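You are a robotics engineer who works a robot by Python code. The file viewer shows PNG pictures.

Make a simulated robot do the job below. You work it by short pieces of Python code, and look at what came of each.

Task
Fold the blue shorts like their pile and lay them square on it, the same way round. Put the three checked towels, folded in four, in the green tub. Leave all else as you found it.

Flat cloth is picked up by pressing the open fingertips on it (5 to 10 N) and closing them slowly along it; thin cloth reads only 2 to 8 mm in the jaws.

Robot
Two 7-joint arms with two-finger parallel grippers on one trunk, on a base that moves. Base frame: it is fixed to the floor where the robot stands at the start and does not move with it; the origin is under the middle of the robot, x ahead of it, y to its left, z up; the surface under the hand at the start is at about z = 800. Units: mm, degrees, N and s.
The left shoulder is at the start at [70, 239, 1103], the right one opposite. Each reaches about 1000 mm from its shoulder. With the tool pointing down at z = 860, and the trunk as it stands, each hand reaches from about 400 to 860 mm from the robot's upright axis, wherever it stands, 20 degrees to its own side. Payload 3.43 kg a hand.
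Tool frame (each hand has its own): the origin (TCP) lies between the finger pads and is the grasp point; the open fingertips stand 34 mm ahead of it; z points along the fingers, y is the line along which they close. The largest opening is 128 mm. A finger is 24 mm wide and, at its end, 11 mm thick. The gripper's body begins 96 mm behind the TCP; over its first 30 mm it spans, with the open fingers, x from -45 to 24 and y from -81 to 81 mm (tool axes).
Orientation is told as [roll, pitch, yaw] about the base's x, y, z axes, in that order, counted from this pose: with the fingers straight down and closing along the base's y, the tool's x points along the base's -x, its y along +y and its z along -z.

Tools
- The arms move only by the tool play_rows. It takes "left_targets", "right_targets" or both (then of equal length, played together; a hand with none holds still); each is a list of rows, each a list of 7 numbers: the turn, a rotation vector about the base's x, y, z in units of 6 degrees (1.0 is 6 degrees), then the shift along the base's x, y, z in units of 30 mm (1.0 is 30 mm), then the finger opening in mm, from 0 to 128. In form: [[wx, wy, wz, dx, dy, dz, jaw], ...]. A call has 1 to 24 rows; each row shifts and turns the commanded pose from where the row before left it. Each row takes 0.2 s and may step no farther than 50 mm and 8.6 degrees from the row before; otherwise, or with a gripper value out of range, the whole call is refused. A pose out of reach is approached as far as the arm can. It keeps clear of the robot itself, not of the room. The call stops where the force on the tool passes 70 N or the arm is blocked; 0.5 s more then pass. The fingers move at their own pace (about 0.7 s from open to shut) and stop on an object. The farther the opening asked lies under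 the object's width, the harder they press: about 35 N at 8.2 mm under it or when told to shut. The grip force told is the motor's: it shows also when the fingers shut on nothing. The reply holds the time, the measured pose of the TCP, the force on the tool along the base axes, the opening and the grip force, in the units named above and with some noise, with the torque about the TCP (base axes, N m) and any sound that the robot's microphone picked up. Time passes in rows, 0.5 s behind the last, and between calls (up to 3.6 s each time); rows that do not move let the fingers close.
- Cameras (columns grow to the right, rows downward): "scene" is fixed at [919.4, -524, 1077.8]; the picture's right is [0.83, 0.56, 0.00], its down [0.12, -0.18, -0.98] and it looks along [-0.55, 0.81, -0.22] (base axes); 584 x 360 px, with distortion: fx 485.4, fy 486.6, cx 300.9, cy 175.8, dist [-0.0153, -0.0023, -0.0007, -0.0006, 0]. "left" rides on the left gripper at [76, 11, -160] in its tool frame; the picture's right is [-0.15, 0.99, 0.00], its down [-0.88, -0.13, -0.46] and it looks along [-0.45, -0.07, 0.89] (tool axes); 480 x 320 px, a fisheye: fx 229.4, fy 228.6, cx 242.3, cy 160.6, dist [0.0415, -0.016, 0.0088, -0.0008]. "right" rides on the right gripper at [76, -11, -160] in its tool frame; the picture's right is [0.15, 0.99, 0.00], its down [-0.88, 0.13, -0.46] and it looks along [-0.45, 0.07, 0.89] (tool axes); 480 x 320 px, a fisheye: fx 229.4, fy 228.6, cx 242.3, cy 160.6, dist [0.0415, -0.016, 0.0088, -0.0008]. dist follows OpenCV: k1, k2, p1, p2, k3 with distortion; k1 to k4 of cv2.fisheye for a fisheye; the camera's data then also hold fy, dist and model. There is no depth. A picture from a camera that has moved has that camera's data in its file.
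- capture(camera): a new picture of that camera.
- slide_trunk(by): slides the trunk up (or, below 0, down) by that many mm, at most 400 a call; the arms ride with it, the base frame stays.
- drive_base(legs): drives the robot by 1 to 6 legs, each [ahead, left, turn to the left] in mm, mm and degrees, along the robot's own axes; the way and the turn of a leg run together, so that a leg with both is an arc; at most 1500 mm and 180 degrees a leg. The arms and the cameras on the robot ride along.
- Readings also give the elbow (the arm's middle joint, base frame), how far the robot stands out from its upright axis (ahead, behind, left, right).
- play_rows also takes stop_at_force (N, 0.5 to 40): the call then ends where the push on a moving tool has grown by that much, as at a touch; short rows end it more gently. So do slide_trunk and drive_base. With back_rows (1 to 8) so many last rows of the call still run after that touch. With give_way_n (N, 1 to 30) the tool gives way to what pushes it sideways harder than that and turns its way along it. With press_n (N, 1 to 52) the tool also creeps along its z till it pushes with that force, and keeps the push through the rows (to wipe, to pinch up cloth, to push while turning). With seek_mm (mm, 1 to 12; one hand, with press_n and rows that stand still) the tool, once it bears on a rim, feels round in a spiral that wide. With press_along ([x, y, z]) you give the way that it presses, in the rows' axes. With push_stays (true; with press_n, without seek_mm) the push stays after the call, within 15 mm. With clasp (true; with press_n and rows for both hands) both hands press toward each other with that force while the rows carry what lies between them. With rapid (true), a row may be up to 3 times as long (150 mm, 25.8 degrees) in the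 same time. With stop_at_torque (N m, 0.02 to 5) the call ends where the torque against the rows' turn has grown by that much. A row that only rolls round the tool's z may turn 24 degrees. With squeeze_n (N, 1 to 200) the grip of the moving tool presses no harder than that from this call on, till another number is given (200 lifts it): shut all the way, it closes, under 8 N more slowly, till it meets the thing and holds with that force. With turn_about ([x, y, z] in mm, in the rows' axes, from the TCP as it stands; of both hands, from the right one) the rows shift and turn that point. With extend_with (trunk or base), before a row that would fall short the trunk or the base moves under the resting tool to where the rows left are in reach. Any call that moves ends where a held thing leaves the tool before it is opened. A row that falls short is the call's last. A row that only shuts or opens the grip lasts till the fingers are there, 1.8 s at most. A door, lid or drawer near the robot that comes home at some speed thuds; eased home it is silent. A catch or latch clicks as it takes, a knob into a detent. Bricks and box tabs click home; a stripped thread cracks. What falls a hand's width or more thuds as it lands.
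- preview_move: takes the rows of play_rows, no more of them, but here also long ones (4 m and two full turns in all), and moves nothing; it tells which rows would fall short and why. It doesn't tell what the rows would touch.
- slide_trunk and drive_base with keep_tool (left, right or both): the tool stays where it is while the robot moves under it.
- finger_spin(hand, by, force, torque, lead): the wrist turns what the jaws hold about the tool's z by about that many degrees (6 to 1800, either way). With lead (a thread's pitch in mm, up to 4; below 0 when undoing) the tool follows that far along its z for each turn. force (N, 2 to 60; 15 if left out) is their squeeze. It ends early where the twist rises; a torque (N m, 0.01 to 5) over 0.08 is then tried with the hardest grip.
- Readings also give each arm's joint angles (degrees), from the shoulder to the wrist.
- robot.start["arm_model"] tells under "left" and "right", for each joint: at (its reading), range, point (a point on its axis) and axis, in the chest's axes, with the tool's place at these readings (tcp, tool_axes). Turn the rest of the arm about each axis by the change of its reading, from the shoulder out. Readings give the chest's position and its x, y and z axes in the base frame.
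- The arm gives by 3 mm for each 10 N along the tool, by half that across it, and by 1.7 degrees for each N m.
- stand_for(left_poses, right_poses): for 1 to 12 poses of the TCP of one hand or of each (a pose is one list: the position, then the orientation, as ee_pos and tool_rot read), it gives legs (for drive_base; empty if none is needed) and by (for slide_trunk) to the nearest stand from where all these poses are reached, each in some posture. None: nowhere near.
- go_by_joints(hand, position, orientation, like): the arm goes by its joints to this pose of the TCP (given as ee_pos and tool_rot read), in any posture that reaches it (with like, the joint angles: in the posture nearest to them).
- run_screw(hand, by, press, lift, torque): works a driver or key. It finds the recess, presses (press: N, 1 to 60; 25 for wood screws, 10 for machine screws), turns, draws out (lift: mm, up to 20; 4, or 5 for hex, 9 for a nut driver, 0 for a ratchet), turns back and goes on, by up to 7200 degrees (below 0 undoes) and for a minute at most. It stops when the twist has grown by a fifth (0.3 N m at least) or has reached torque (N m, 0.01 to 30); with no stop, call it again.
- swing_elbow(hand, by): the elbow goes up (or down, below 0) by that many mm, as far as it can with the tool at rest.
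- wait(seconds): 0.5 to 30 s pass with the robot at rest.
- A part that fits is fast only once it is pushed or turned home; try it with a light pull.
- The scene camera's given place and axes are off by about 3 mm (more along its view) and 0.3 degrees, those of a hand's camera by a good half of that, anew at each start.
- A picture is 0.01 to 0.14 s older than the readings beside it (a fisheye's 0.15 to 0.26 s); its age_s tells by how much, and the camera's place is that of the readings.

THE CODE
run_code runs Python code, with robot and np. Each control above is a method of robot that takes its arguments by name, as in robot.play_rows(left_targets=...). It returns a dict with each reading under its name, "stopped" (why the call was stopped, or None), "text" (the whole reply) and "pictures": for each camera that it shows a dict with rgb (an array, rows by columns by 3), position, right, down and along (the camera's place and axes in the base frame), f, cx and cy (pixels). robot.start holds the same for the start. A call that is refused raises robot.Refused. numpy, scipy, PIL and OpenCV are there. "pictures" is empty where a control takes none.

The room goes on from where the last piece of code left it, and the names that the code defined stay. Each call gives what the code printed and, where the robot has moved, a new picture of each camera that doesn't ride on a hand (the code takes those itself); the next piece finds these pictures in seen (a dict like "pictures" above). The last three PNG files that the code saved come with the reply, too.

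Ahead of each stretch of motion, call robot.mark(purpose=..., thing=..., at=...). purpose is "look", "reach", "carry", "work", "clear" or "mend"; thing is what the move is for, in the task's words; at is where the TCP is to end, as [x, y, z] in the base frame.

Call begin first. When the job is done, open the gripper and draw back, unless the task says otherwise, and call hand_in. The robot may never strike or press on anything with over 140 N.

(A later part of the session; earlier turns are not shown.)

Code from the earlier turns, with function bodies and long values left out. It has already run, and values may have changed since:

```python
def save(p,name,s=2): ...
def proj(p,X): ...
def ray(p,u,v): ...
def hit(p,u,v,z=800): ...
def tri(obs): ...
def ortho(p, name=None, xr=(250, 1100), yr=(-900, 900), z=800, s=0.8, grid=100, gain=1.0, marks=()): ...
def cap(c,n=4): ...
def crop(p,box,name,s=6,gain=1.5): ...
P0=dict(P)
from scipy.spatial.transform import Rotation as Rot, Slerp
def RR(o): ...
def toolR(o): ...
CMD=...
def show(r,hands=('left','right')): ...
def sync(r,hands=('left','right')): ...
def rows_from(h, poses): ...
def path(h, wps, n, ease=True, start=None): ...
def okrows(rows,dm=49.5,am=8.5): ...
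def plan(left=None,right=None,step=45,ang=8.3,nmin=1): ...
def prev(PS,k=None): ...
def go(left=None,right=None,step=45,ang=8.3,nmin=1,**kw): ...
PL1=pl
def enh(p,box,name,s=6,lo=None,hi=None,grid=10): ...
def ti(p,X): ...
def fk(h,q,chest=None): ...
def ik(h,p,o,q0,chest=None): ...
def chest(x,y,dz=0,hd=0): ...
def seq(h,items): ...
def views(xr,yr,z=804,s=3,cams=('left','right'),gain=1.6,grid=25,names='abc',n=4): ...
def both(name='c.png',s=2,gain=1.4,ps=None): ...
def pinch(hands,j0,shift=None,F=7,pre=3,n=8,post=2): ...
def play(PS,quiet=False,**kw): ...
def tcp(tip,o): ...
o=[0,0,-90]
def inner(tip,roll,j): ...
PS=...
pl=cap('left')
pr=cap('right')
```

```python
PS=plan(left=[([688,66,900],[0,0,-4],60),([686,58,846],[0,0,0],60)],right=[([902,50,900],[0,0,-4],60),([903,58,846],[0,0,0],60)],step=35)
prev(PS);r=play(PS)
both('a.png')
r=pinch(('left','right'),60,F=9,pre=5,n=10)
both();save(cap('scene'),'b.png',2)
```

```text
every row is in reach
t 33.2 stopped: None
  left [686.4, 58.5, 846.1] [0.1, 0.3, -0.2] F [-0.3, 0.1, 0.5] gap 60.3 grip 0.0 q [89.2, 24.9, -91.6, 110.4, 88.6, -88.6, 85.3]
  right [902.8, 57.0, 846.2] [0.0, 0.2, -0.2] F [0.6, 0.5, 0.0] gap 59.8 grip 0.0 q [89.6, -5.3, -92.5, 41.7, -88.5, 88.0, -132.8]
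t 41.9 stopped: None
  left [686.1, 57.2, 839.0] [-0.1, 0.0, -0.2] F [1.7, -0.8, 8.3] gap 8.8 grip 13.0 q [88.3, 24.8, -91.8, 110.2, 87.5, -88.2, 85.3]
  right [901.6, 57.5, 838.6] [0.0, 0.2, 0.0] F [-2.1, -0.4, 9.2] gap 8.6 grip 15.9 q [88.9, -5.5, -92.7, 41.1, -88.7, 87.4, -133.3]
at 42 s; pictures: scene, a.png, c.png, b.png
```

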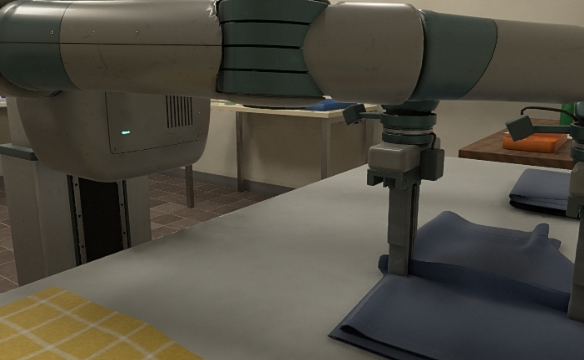

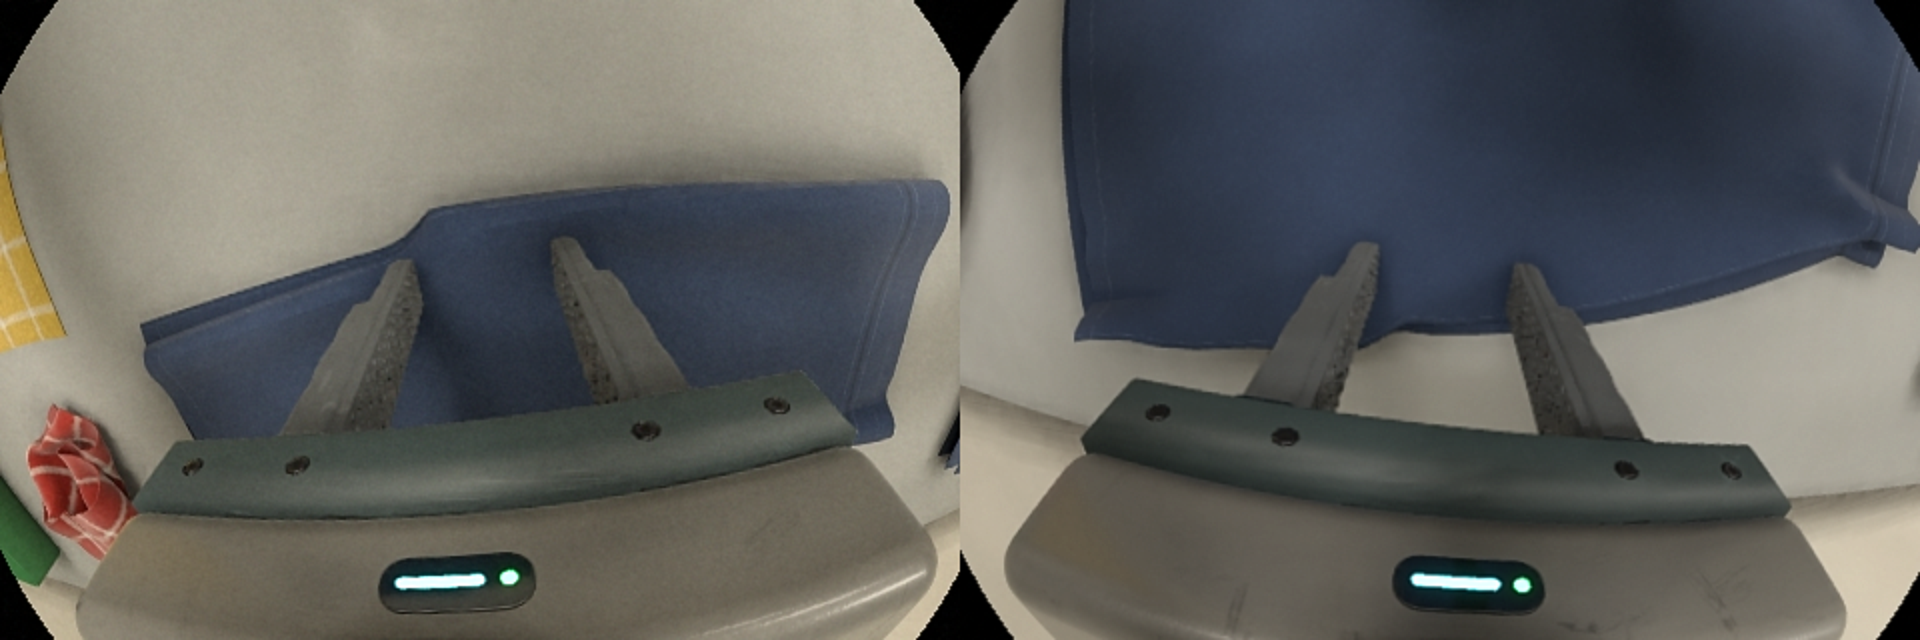

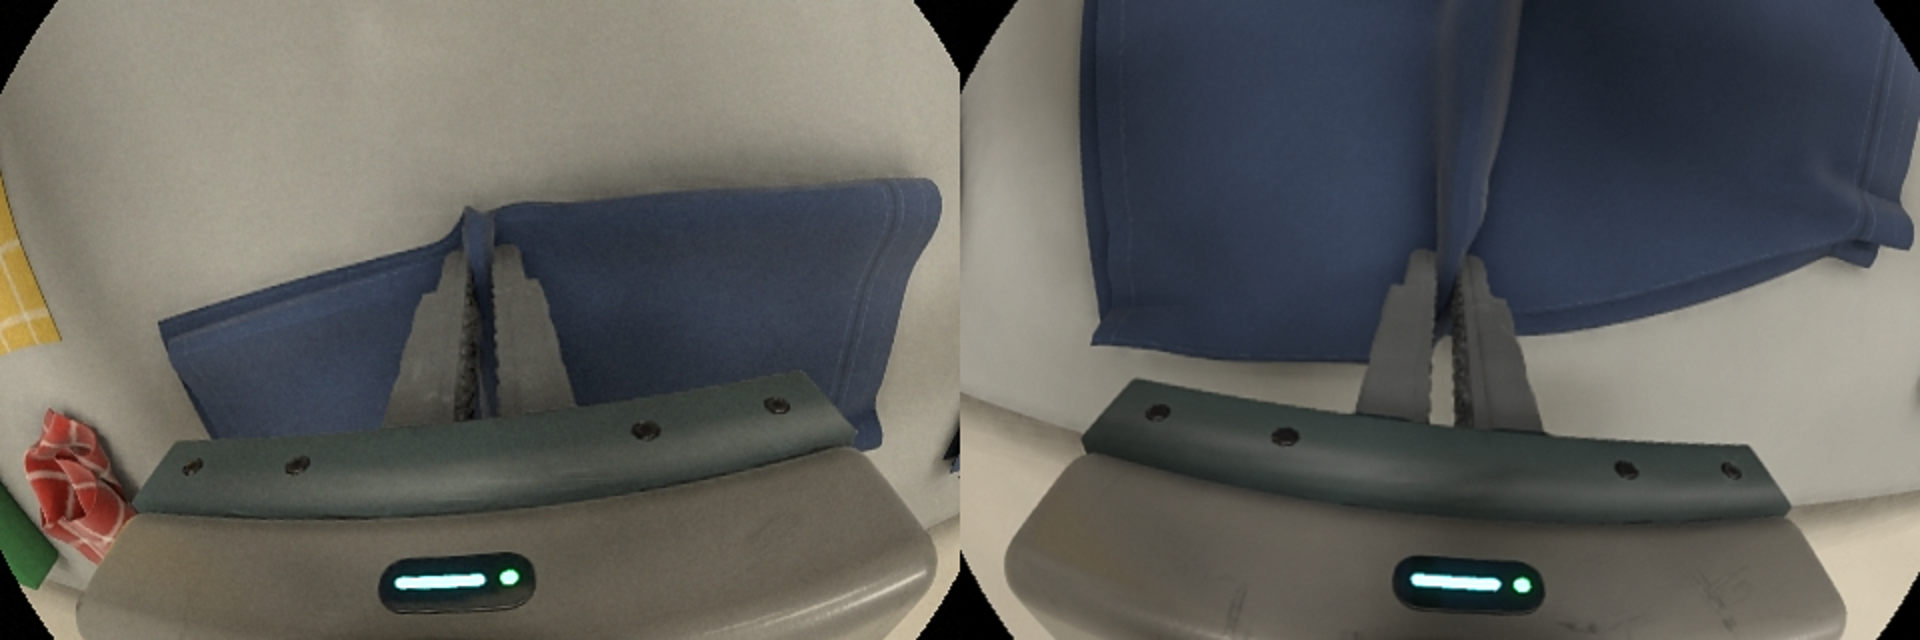

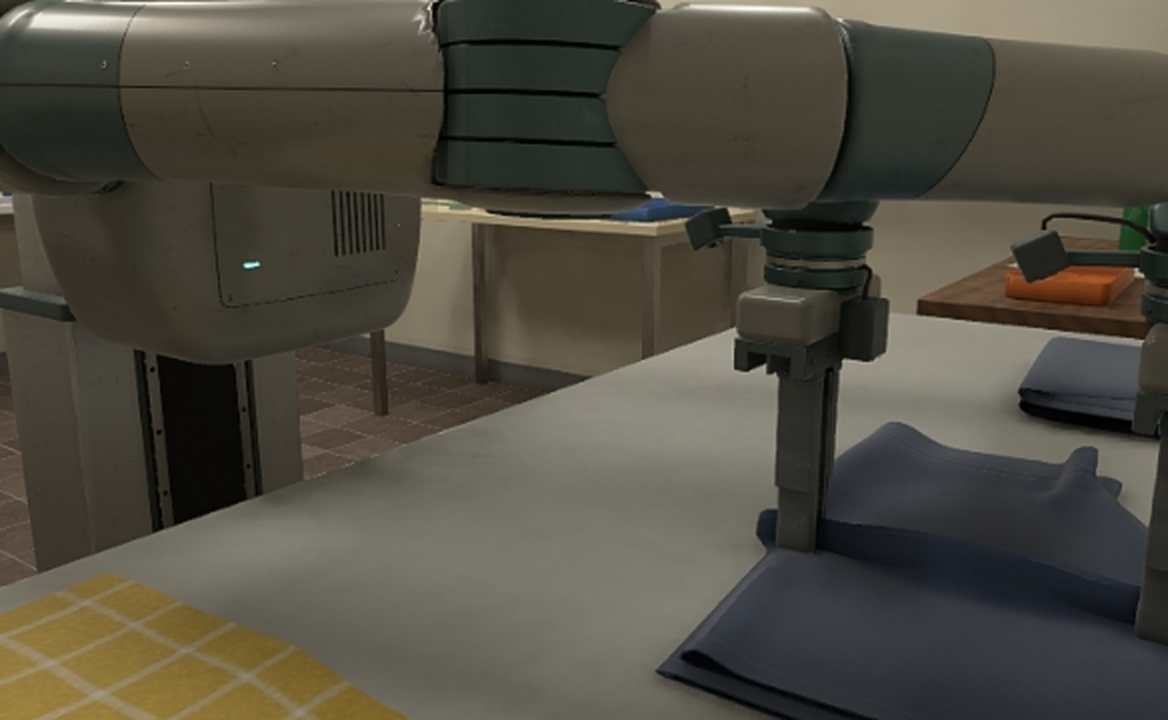

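```python
robot.mark(purpose='carry',thing='blue shorts, folded over the cross line, onto their pile',at=[720,610,875])
def pair(c,yaw,d=215,tilt=0,j=0):
    # two hands on a line; yaw 0: left near, right far. c = TCP middle
    u=np.array([np.cos(np.radians(yaw)),np.sin(np.radians(yaw)),0]);o=[tilt,0,yaw];c=np.array(c,float)
    return (c-u*d/2,o,j),(c+u*d/2,o,j)
def pairpath(keys,n):
    # keys: list of (cx,cy,cz,yaw,tilt,d), smooth in n rows, starting from present
    from scipy.interpolate import PchipInterpolator
    a,b=CMD['left']['p'],CMD['right']['p'];e=CMD['left']['o'].as_euler('xyz',degrees=True)
    k0=[*((a+b)/2),np.degrees(np.arctan2(*(b-a)[[1,0]])),e[0],np.linalg.norm(b-a)]
    K=np.array([k0]+[list(k) for k in keys],float);L=[0]
    for i in range(1,len(K)): L.append(L[-1]+max(np.linalg.norm(K[i,:3]-K[i-1,:3])+abs(K[i,3]-K[i-1,3])*1.9,abs(K[i,4]-K[i-1,4])*4,1))
    L=np.array(L)/L[-1];v=np.minimum(1,np.minimum(np.arange(1,n+1),np.arange(n,0,-1))/3);t=np.clip(np.cumsum(v)/v.sum(),0,1)
    Q=PchipInterpolator(L,K)(t);PS={'left':[],'right':[]}
    for q in Q:
        l,r_=pair(q[:3],q[3],q[5],q[4],CMD['left']['j'])
        PS['left'].append((l[0],RR(l[1]),l[2]));PS['right'].append((r_[0],RR(r_[1]),r_[2]))
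    return PS
PS=pairpath([(780,57,940,0,0,216)],6);prev(PS);r=play(PS)
both();save(cap('scene'),'b.png',2)
```

```text
every row is in reach
t 43.9 stopped: None
  left [672.5, 57.8, 935.4] [0.1, 0.1, -0.2] F [0.7, -0.2, -1.1] gap 8.5 grip 12.6 q [96.2, 24.9, -86.5, 112.1, 97.4, -93.7, 87.4]
  right [888.9, 57.0, 935.9] [0.0, 0.2, -0.2] F [-0.7, 0.0, -1.5] gap 8.3 grip 14.9 q [96.2, -3.4, -89.8, 46.6, -85.4, 94.0, -129.6]
at 44 s; pictures: scene, c.png, b.png
```

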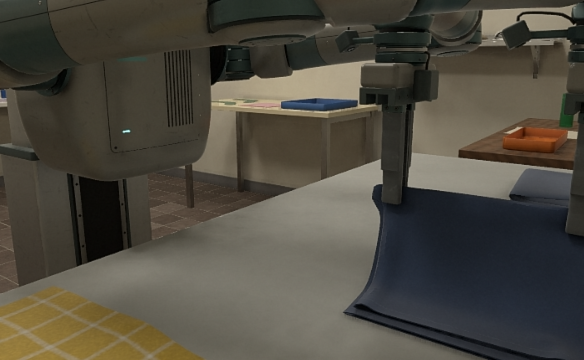

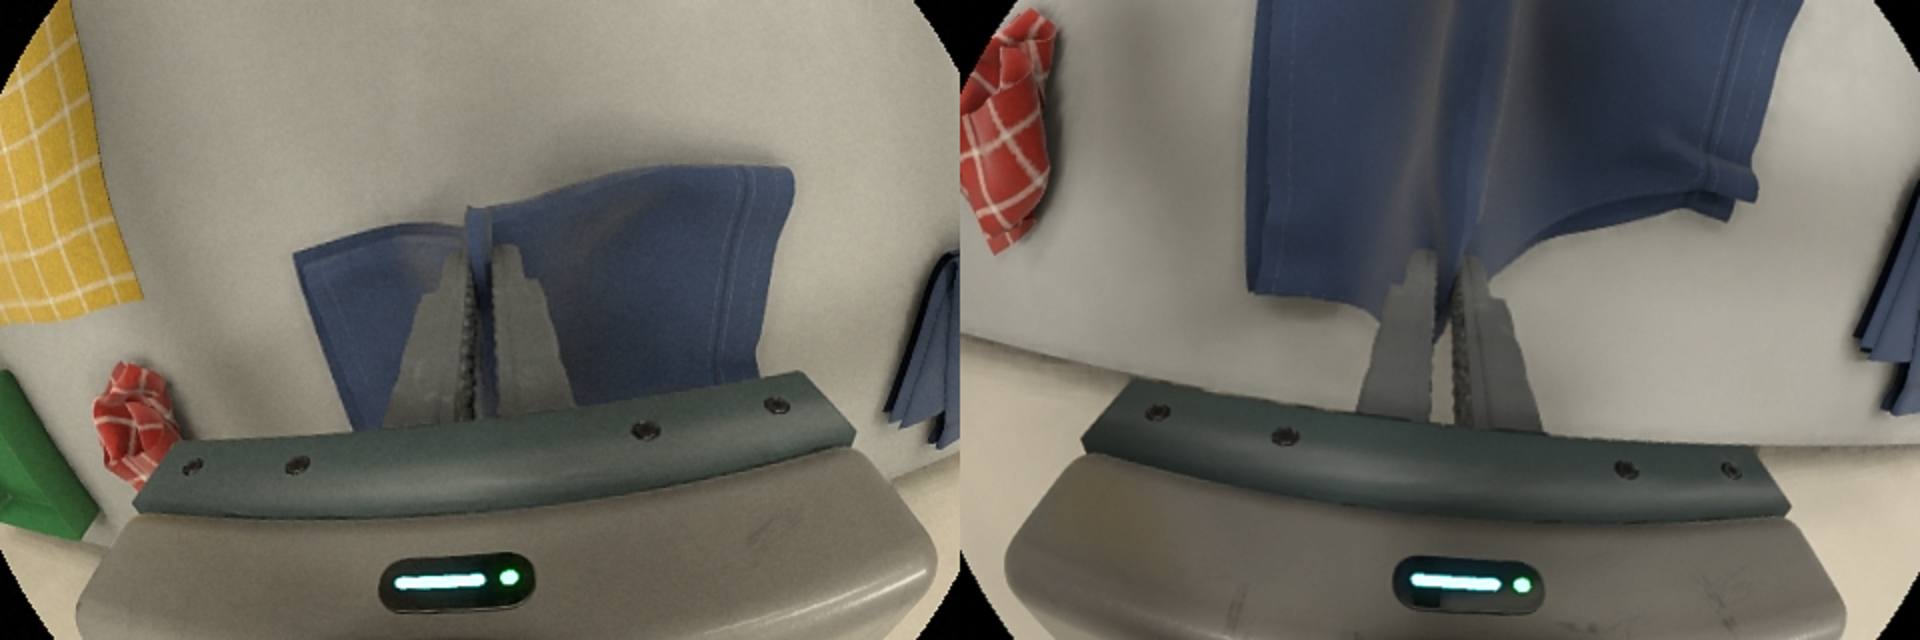

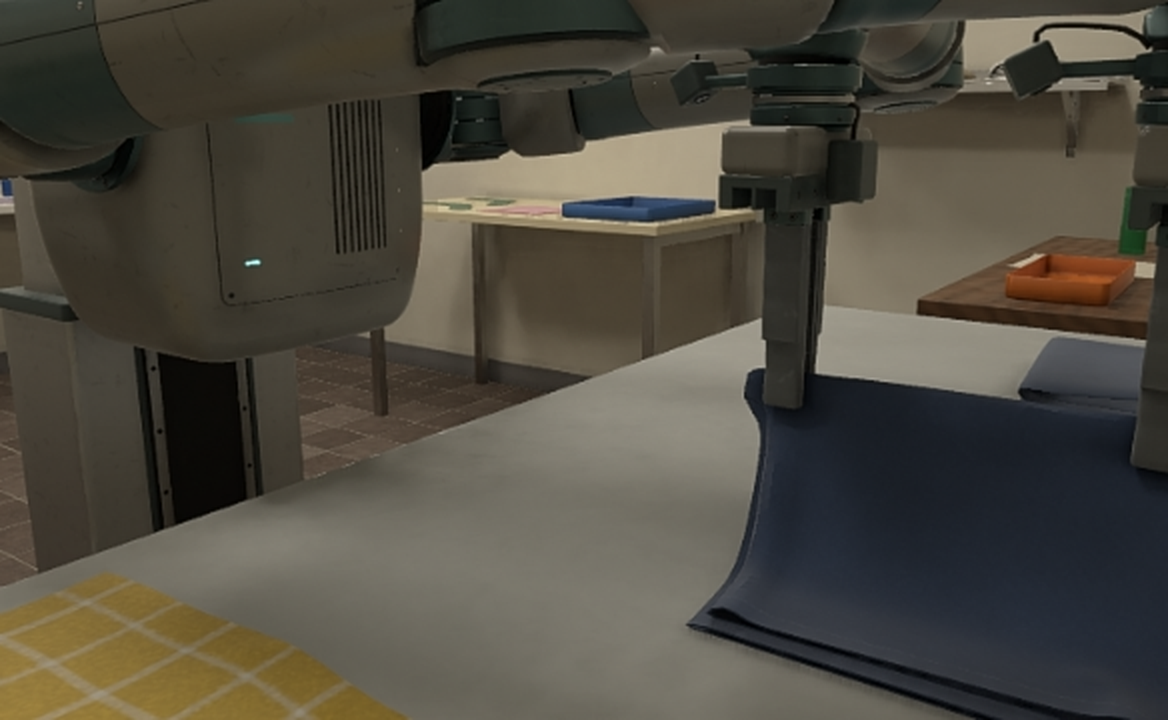

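```python
sc=P0['scene']
print('table corner',hit(sc,402,152.5,800),'brown corner',hit(sc,459,151,800), 'left edge',hit(PL1,435,10,800),hit(PL1,400,155,800))
PS=pairpath([(760,62,1040,-8,3,216),(740,95,1148,-87,25,216)],16);print(okrows(rows_from('left',PS['left'])),okrows(rows_from('right',PS['right'])));prev(PS)
for h,k in(('left',0),('right',1)):
    it=[]
    for c,yw,t,b in [((760,62,1040),-8,3,(150,0)),((750,80,1100),-45,12,(150,0)),((740,95,1148),-87,25,(150,0)),((945,622,1120),-87,42,(150,470)),((720,610,878),-87,50,(150,470))]:
        a=pair(c,yw,216,t)[k];it.append((a[0].round().tolist(),a[1],b))
    seq(h,it)
```

```text
table corner [294.45432627 987.16472149 800.        ] brown corner [ 443.27831579 1125.28028506  800.        ] left edge [621.31136456 954.85670402 800.        ] [988.22338332 950.89127951 800.        ]
False False
every row is in reach
left [653.0, 77.0, 1040.0] [3, 0, -8] (150, 0) [ 105.   25.  -81.  110.  108. -102.   80.] err 0.0 elbow [ 607.  394. 1211.]
left [674.0, 156.0, 1100.0] [12, 0, -45] (150, 0) [ 109.   32.  -77.  111.  104. -112.   36.] err 0.0 elbow [ 578.  439. 1233.]
left [734.0, 203.0, 1148.0] [25, 0, -87] (150, 0) [ 110.   41.  -74.  112.   91. -105.  -17.] err 0.0 elbow [ 542.  495. 1230.]
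left [939.0, 730.0, 1120.0] [42, 0, -87] (150, 470) [103.  39. -81.  89.  67. -82. -37.] err 0.0 elbow [ 562.  956. 1189.]
left [714.0, 718.0, 878.0] [50, 0, -87] (150, 470) [ 76.  55. -89. 141.  27. -89.  -0.] err 6.6 elbow [ 486. 1042. 1040.]
right [867.0, 47.0, 1040.0] [3, 0, -8] (150, 0) [ 103.   -0.  -86.   50.  -81.   99. -120.] err 0.0 elbow [ 637. -204. 1204.]
right [826.0, 4.0, 1100.0] [12, 0, -45] (150, 0) [108.  14. -83.  75. -79.  93. -71.] err 0.0 elbow [ 623. -309. 1238.]
right [746.0, -13.0, 1148.0] [25, 0, -87] (150, 0) [117.  19. -85. 100. -87.  94. -11.] err 0.0 elbow [ 589. -345. 1297.]
right [951.0, 514.0, 1120.0] [42, 0, -87] (150, 470) [ 111.    6.  -94.   71. -107.   76.  -25.] err 0.0 elbow [ 623.  217. 1254.]
right [726.0, 502.0, 878.0] [50, 0, -87] (150, 470) [  90.   11. -103.  124. -144.   98.   22.] err 0.0 elbow [ 647.  177. 1099.]
at 44 s; pictures: scene
```

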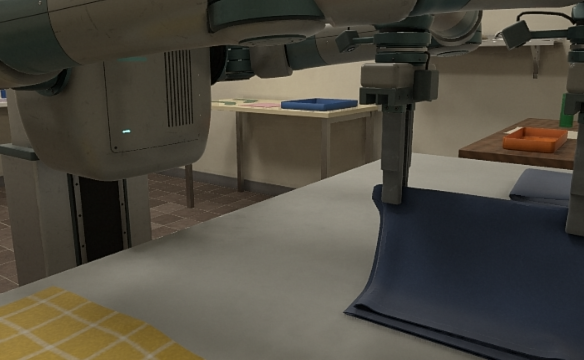

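```python
PS=pairpath([(762,60,1050,-6,3,216),(750,110,1150,-87,28,216)],22);print(okrows(rows_from('left',PS['left'])),okrows(rows_from('right',PS['right'])))
r=play(PS)
save(cap('scene'),'a.png',2)
if not r['stopped'] and r['left_finger_gap']>4 and r['right_finger_gap']>4:
    r=robot.drive_base(legs=[[-45,500,0]]);sync(r);show(r);print(r['robot x, y, heading'])
both();save(cap('scene'),'b.png',2)
```

```text
False False
Traceback (most recent call last):
  File "code22", line 3, in <module>
    r=play(PS)
  File "code12", line 4, in play
    r=_play(PS,quiet,**kw);sync(r);return r
  File "code4", line 53, in play
    r=robot.play_rows(**A,**kw); S['last']=r
Refused: row 19 steps farther than a row can; nothing moved
at 44 s; pictures: scene
```

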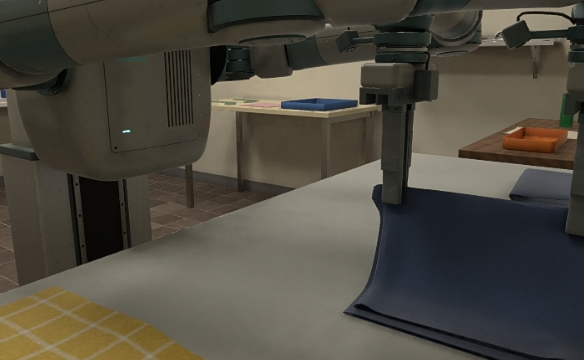

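```python
from scipy.interpolate import PchipInterpolator
def resample(DS,step=35,ang=7,ramp=2.5):
    # DS: dict hand -> dense list of (p,Rot,j), the first being the present pose
    m=len(next(iter(DS.values())));c=np.zeros(m)
    for h,L in DS.items():
        P_=np.array([x[0] for x in L]);O=Rot.concatenate([x[1] for x in L])
        d=np.linalg.norm(np.diff(P_,axis=0),axis=1)/step;a=np.degrees((O[1:]*O[:-1].inv()).magnitude())/ang
        c[1:]=np.maximum(c[1:],np.maximum(d,a))
    c=np.cumsum(c+1e-6)
    for n in range(1,300):
        v=np.minimum(1,np.minimum(np.arange(1,n+1),np.arange(n,0,-1))/ramp)
        if v.sum()>=c[-1]: break
    t=np.cumsum(v)/v.sum()*c[-1];idx=np.clip(np.searchsorted(c,t-1e-9),0,m-1);idx[-1]=m-1
    return {h:[L[i] for i in idx] for h,L in DS.items()}
def pairpath(keys,step=35,ang=7):
    a,b=CMD['left']['p'],CMD['right']['p'];e=CMD['left']['o'].as_euler('xyz',degrees=True)
    k0=[*((a+b)/2),np.degrees(np.arctan2(*(b-a)[[1,0]])),e[0],np.linalg.norm(b-a)]
    K=np.array([k0]+[list(k) for k in keys],float);L=[0]
    for i in range(1,len(K)): L.append(L[-1]+max(np.linalg.norm(K[i,:3]-K[i-1,:3])+abs(K[i,3]-K[i-1,3])*1.9,abs(K[i,4]-K[i-1,4])*4,1))
    Q=PchipInterpolator(np.array(L)/L[-1],K)(np.linspace(0,1,600));DS={'left':[],'right':[]}
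    for q in Q:
        l,r_=pair(q[:3],q[3],q[5],q[4],CMD['left']['j'])
        DS['left'].append((l[0],RR(l[1]),l[2]));DS['right'].append((r_[0],RR(r_[1]),r_[2]))
    return resample(DS,step,ang)
PS=pairpath([(762,60,1050,-6,3,216),(750,110,1150,-87,28,216)],30,6.5);print(len(PS['left']),okrows(rows_from('left',PS['left'])),okrows(rows_from('right',PS['right'])))
r=play(PS)
save(cap('scene'),'a.png',2)
if not r['stopped'] and r['left_finger_gap']>4 and r['right_finger_gap']>4:
    r=robot.drive_base(legs=[[-45,500,0]]);sync(r);show(r);print(r['robot x, y, heading'])
both();save(cap('scene'),'b.png',2)
```

```text
19 True True
t 48.1 stopped: None
  left [744.4, 218.2, 1149.9] [27.8, 0.1, -86.7] F [0.3, 0.0, -1.4] gap 7.8 grip 10.4 q [123.3, 43.8, -91.4, 112.9, 93.8, -92.2, -18.2]
  right [755.7, 2.6, 1150.0] [27.9, -0.2, -86.9] F [0.4, 1.6, -1.5] gap 8.2 grip 14.2 q [118.8, 17.0, -86.2, 100.3, -88.5, 92.5, -9.5]
t 52.2 stopped: None
  left [698.7, 713.4, 1150.6] [27.8, 0.2, -86.7] F [0.2, 0.5, -1.7] gap 7.8 grip 10.3 q [123.3, 43.7, -91.4, 112.9, 93.8, -92.2, -18.0]
  right [709.9, 498.0, 1150.1] [27.9, -0.3, -87.3] F [-0.3, 1.4, -0.8] gap 8.2 grip 13.9 q [118.8, 17.0, -86.3, 100.3, -88.5, 92.7, -9.2]
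[106.8, 496.4, -0.2]
at 54 s; pictures: scene, a.png, c.png, b.png
```

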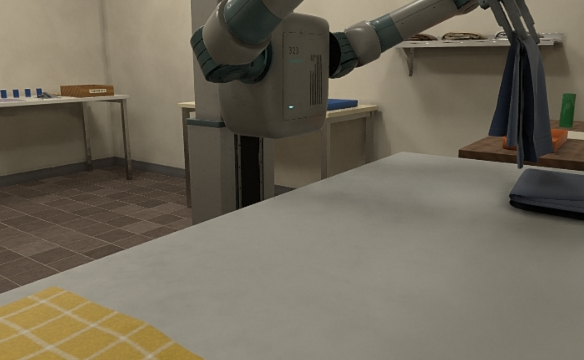

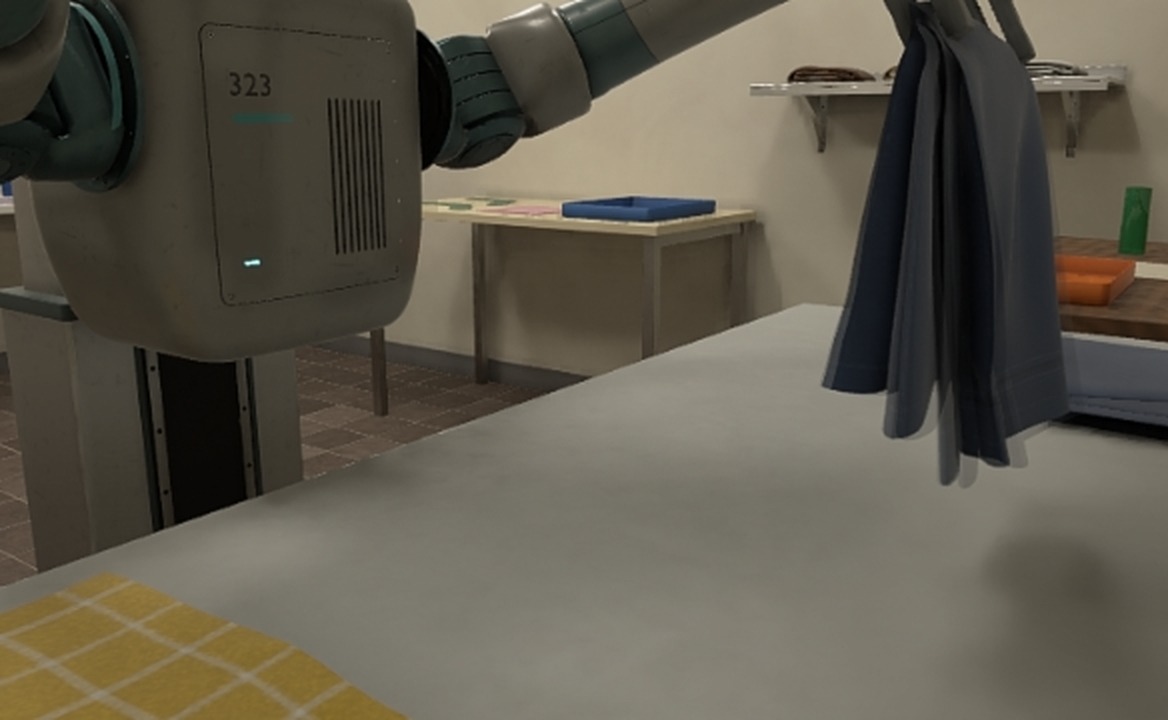

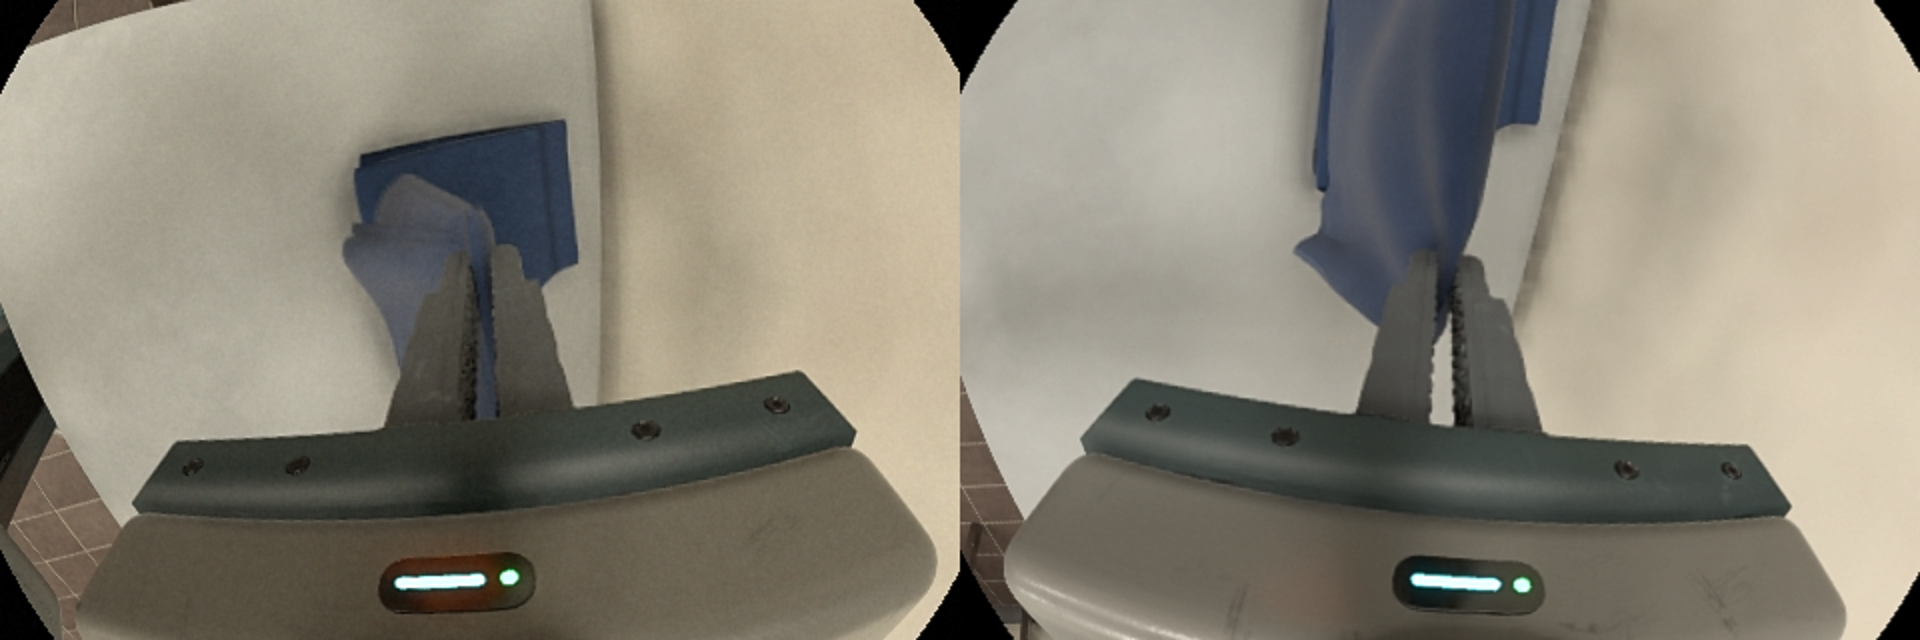

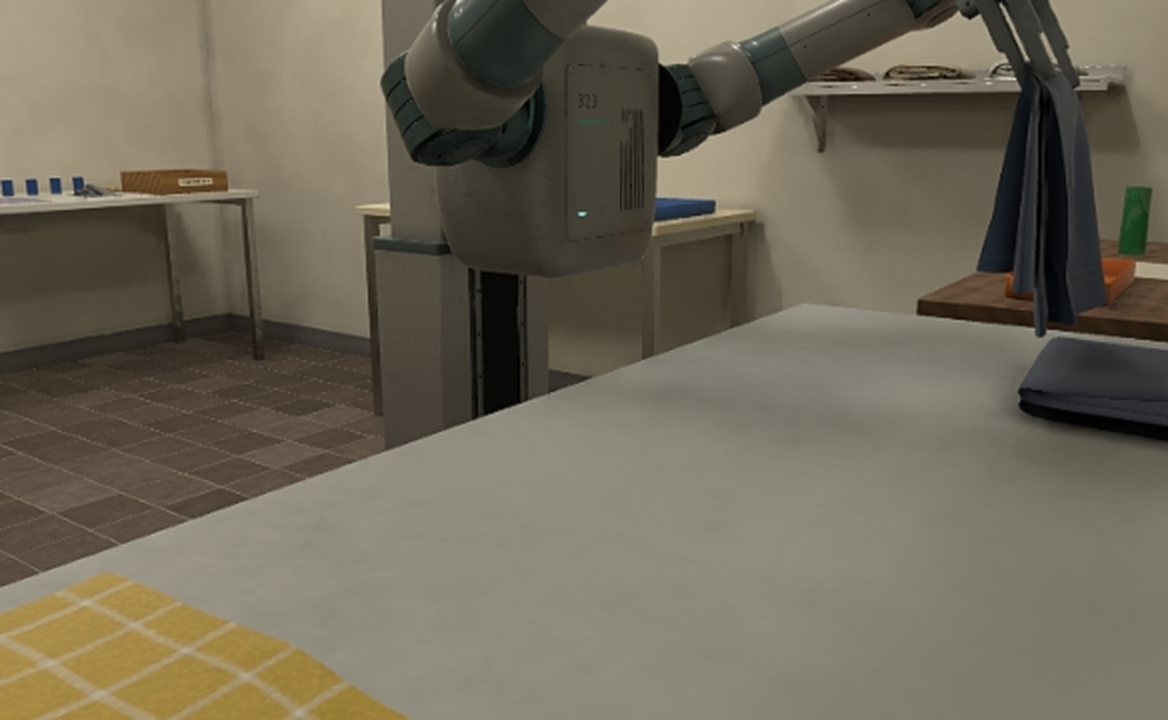

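```python
sc=cap('scene',6);enh(sc,(475,15,584,185),'a.png',6,10,140)
def hity(p,u,v,y):
    d=ray(p,u,v);return p['position']+d*(y-p['position'][1])/d[1]
for nm,u,v,y in [('outer leg corner',489,135,460),('leg2',506,146,450),('waist inner layer',520,167,570),('waist outer',535,162,570),('waist centre',552,152,745),('tipR',521,40,497)]:
    print(nm,hity(sc,u,v,y).round())
pl=cap('left',6);ortho(pl,'b.png',xr=(620,1080),yr=(400,850),z=836,s=2,gain=1.6,grid=50)
pr=cap('right',6);ortho(pr,'c.png',xr=(620,1080),yr=(400,850),z=836,s=2,gain=1.6,grid=50)
```

```text
outer leg corner [691. 460. 949.]
leg2 [727. 450. 932.]
waist inner layer [735. 570. 872.]
waist outer [763. 570. 886.]
waist centre [772. 745. 883.]
tipR [ 727.  497. 1129.]
at 54 s; pictures: a.png, b.png, c.png
```

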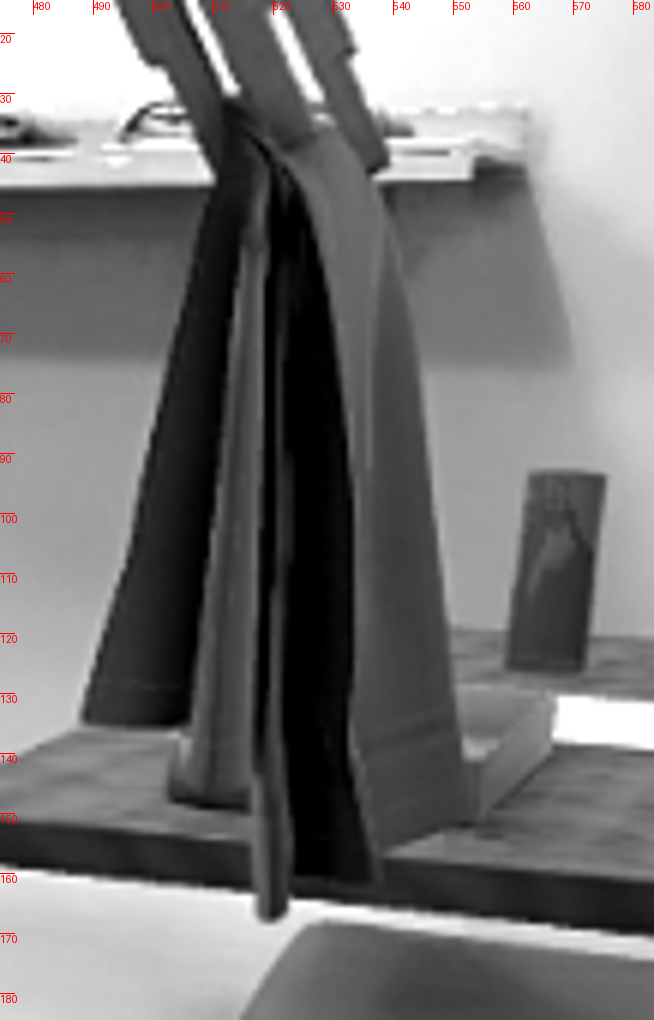

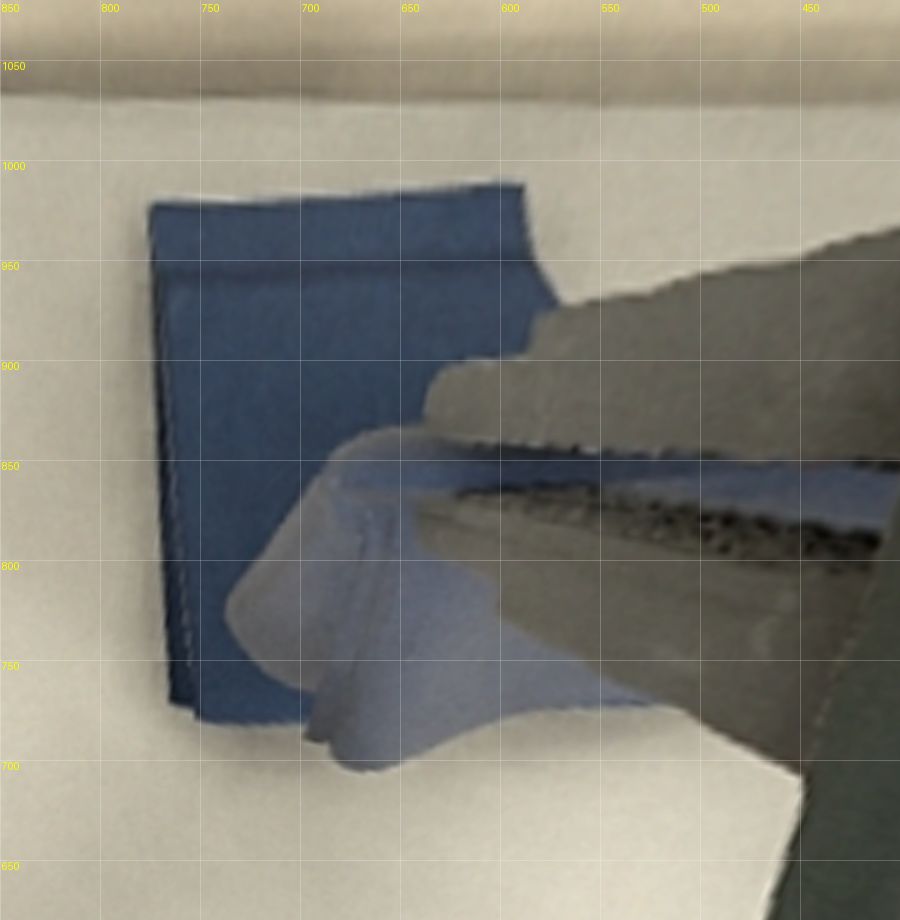

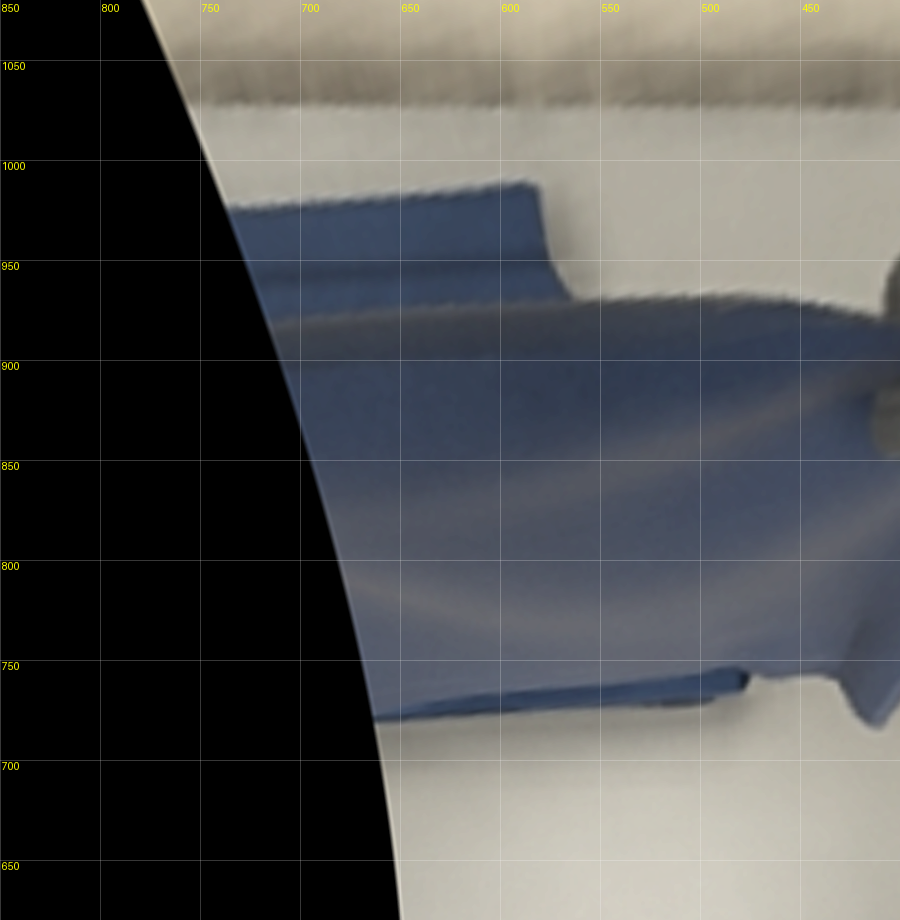

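```python
def key(x,z,t,yaw=-86.7,y0=617,x0=744,d=216):
    y=y0+(x-x0)*np.tan(np.radians(yaw+90));c=tcp([x,y,z],[t,0,yaw]);return (*c,yaw,t,d)
PS=pairpath([key(900,1118,40),key(953,1085,42),key(948,1040,42),key(932,1016,42),key(880,996,44)],25,6);prev(PS)
r=play(PS)
both();save(cap('scene'),'b.png',2)
```

```text
every row is in reach
t 57.6 stopped: None
  left [850.2, 733.6, 1019.9] [44.3, 0.0, -86.8] F [0.9, 0.9, -1.1] gap 7.8 grip 11.1 q [106.4, 43.3, -99.1, 107.1, 59.8, -72.5, -16.8]
  right [862.5, 518.0, 1020.6] [43.7, 0.0, -86.6] F [0.4, 1.2, -1.5] gap 8.0 grip 14.2 q [105.2, 13.9, -97.5, 92.0, -118.7, 75.4, -9.4]
at 58 s; pictures: scene, c.png, b.png
```

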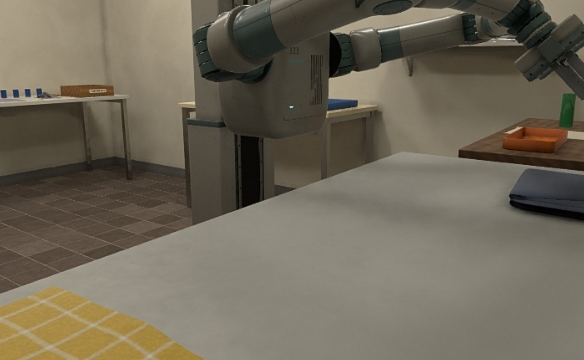

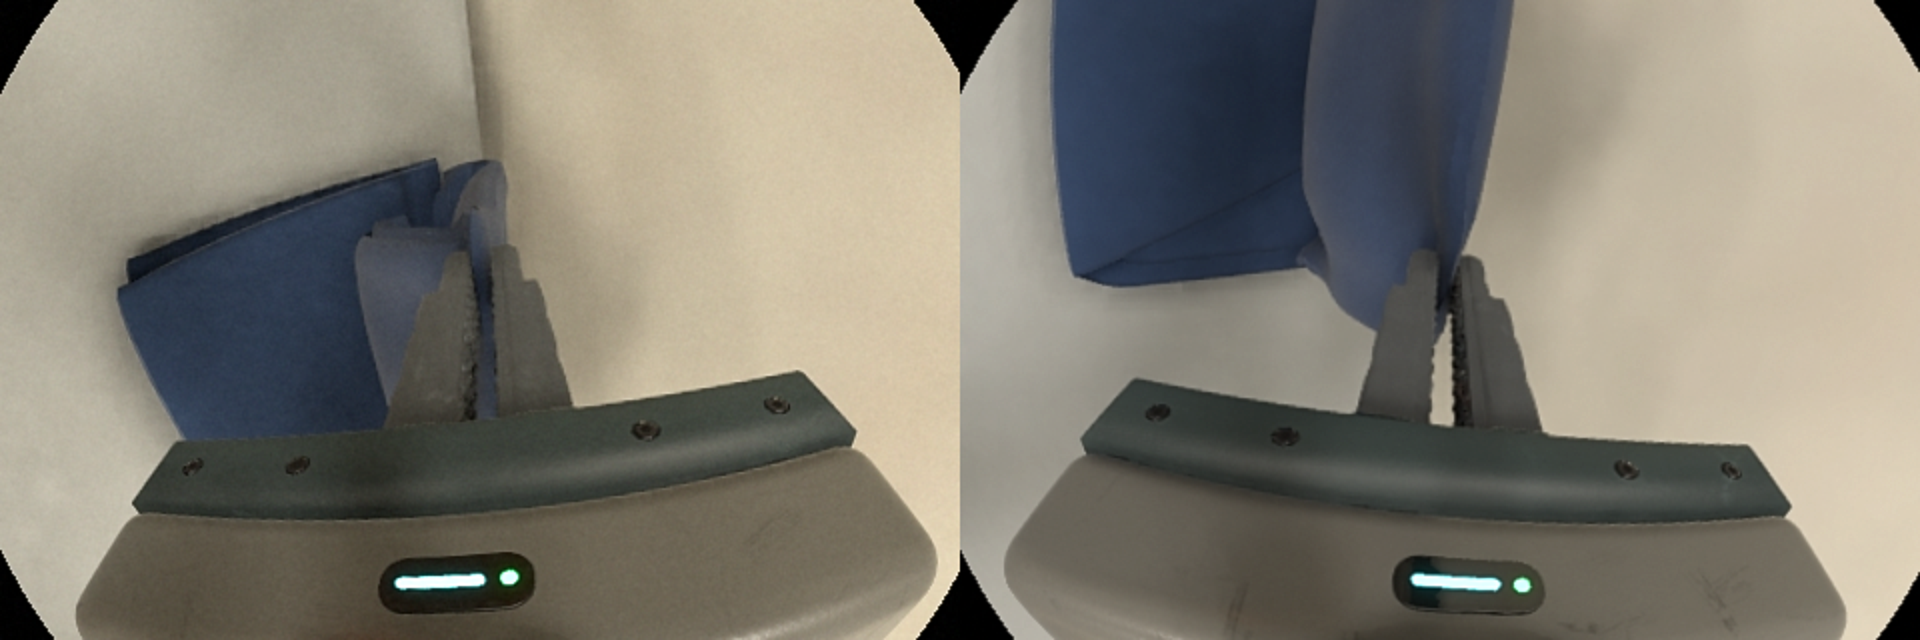

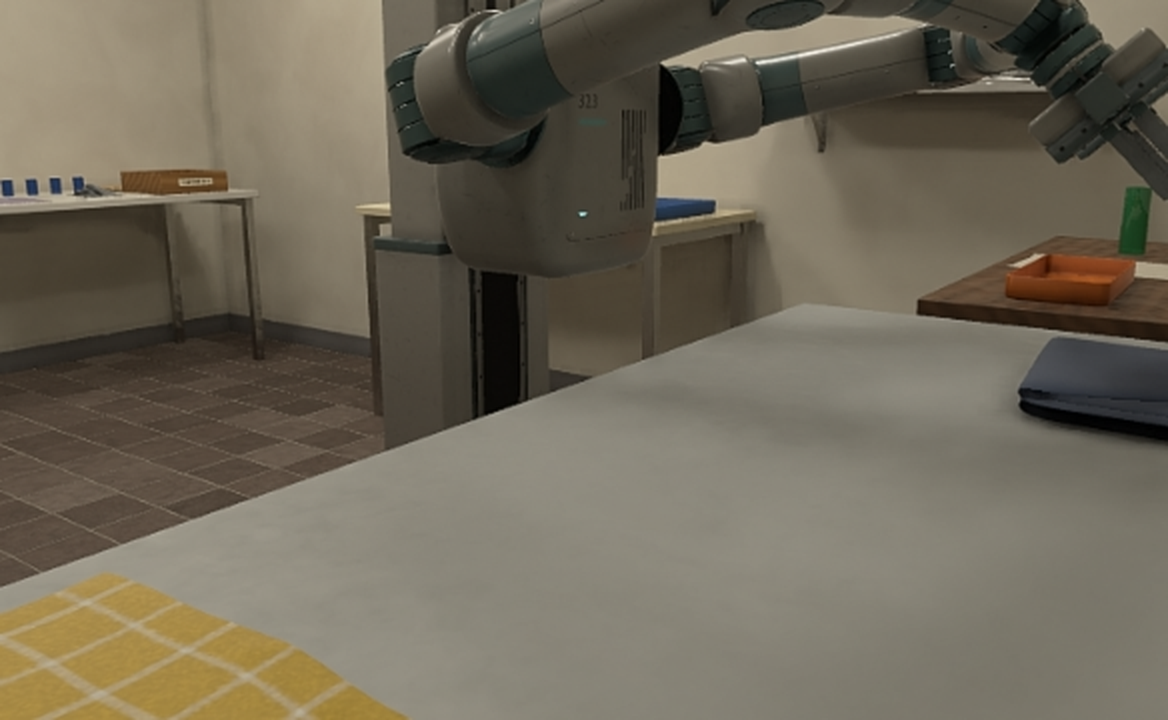

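```python
pl=cap('left',8);pr=cap('right',8)
crop(pl,(130,60,290,220),'a.png',6,2.0);crop(pr,(130,60,290,220),'b.png',6,1.8)
ortho(pl,'c.png',xr=(680,1080),yr=(550,850),z=836,s=2.5,gain=1.8,grid=50)
```

```text
at 58 s; pictures: a.png, b.png, c.png
```

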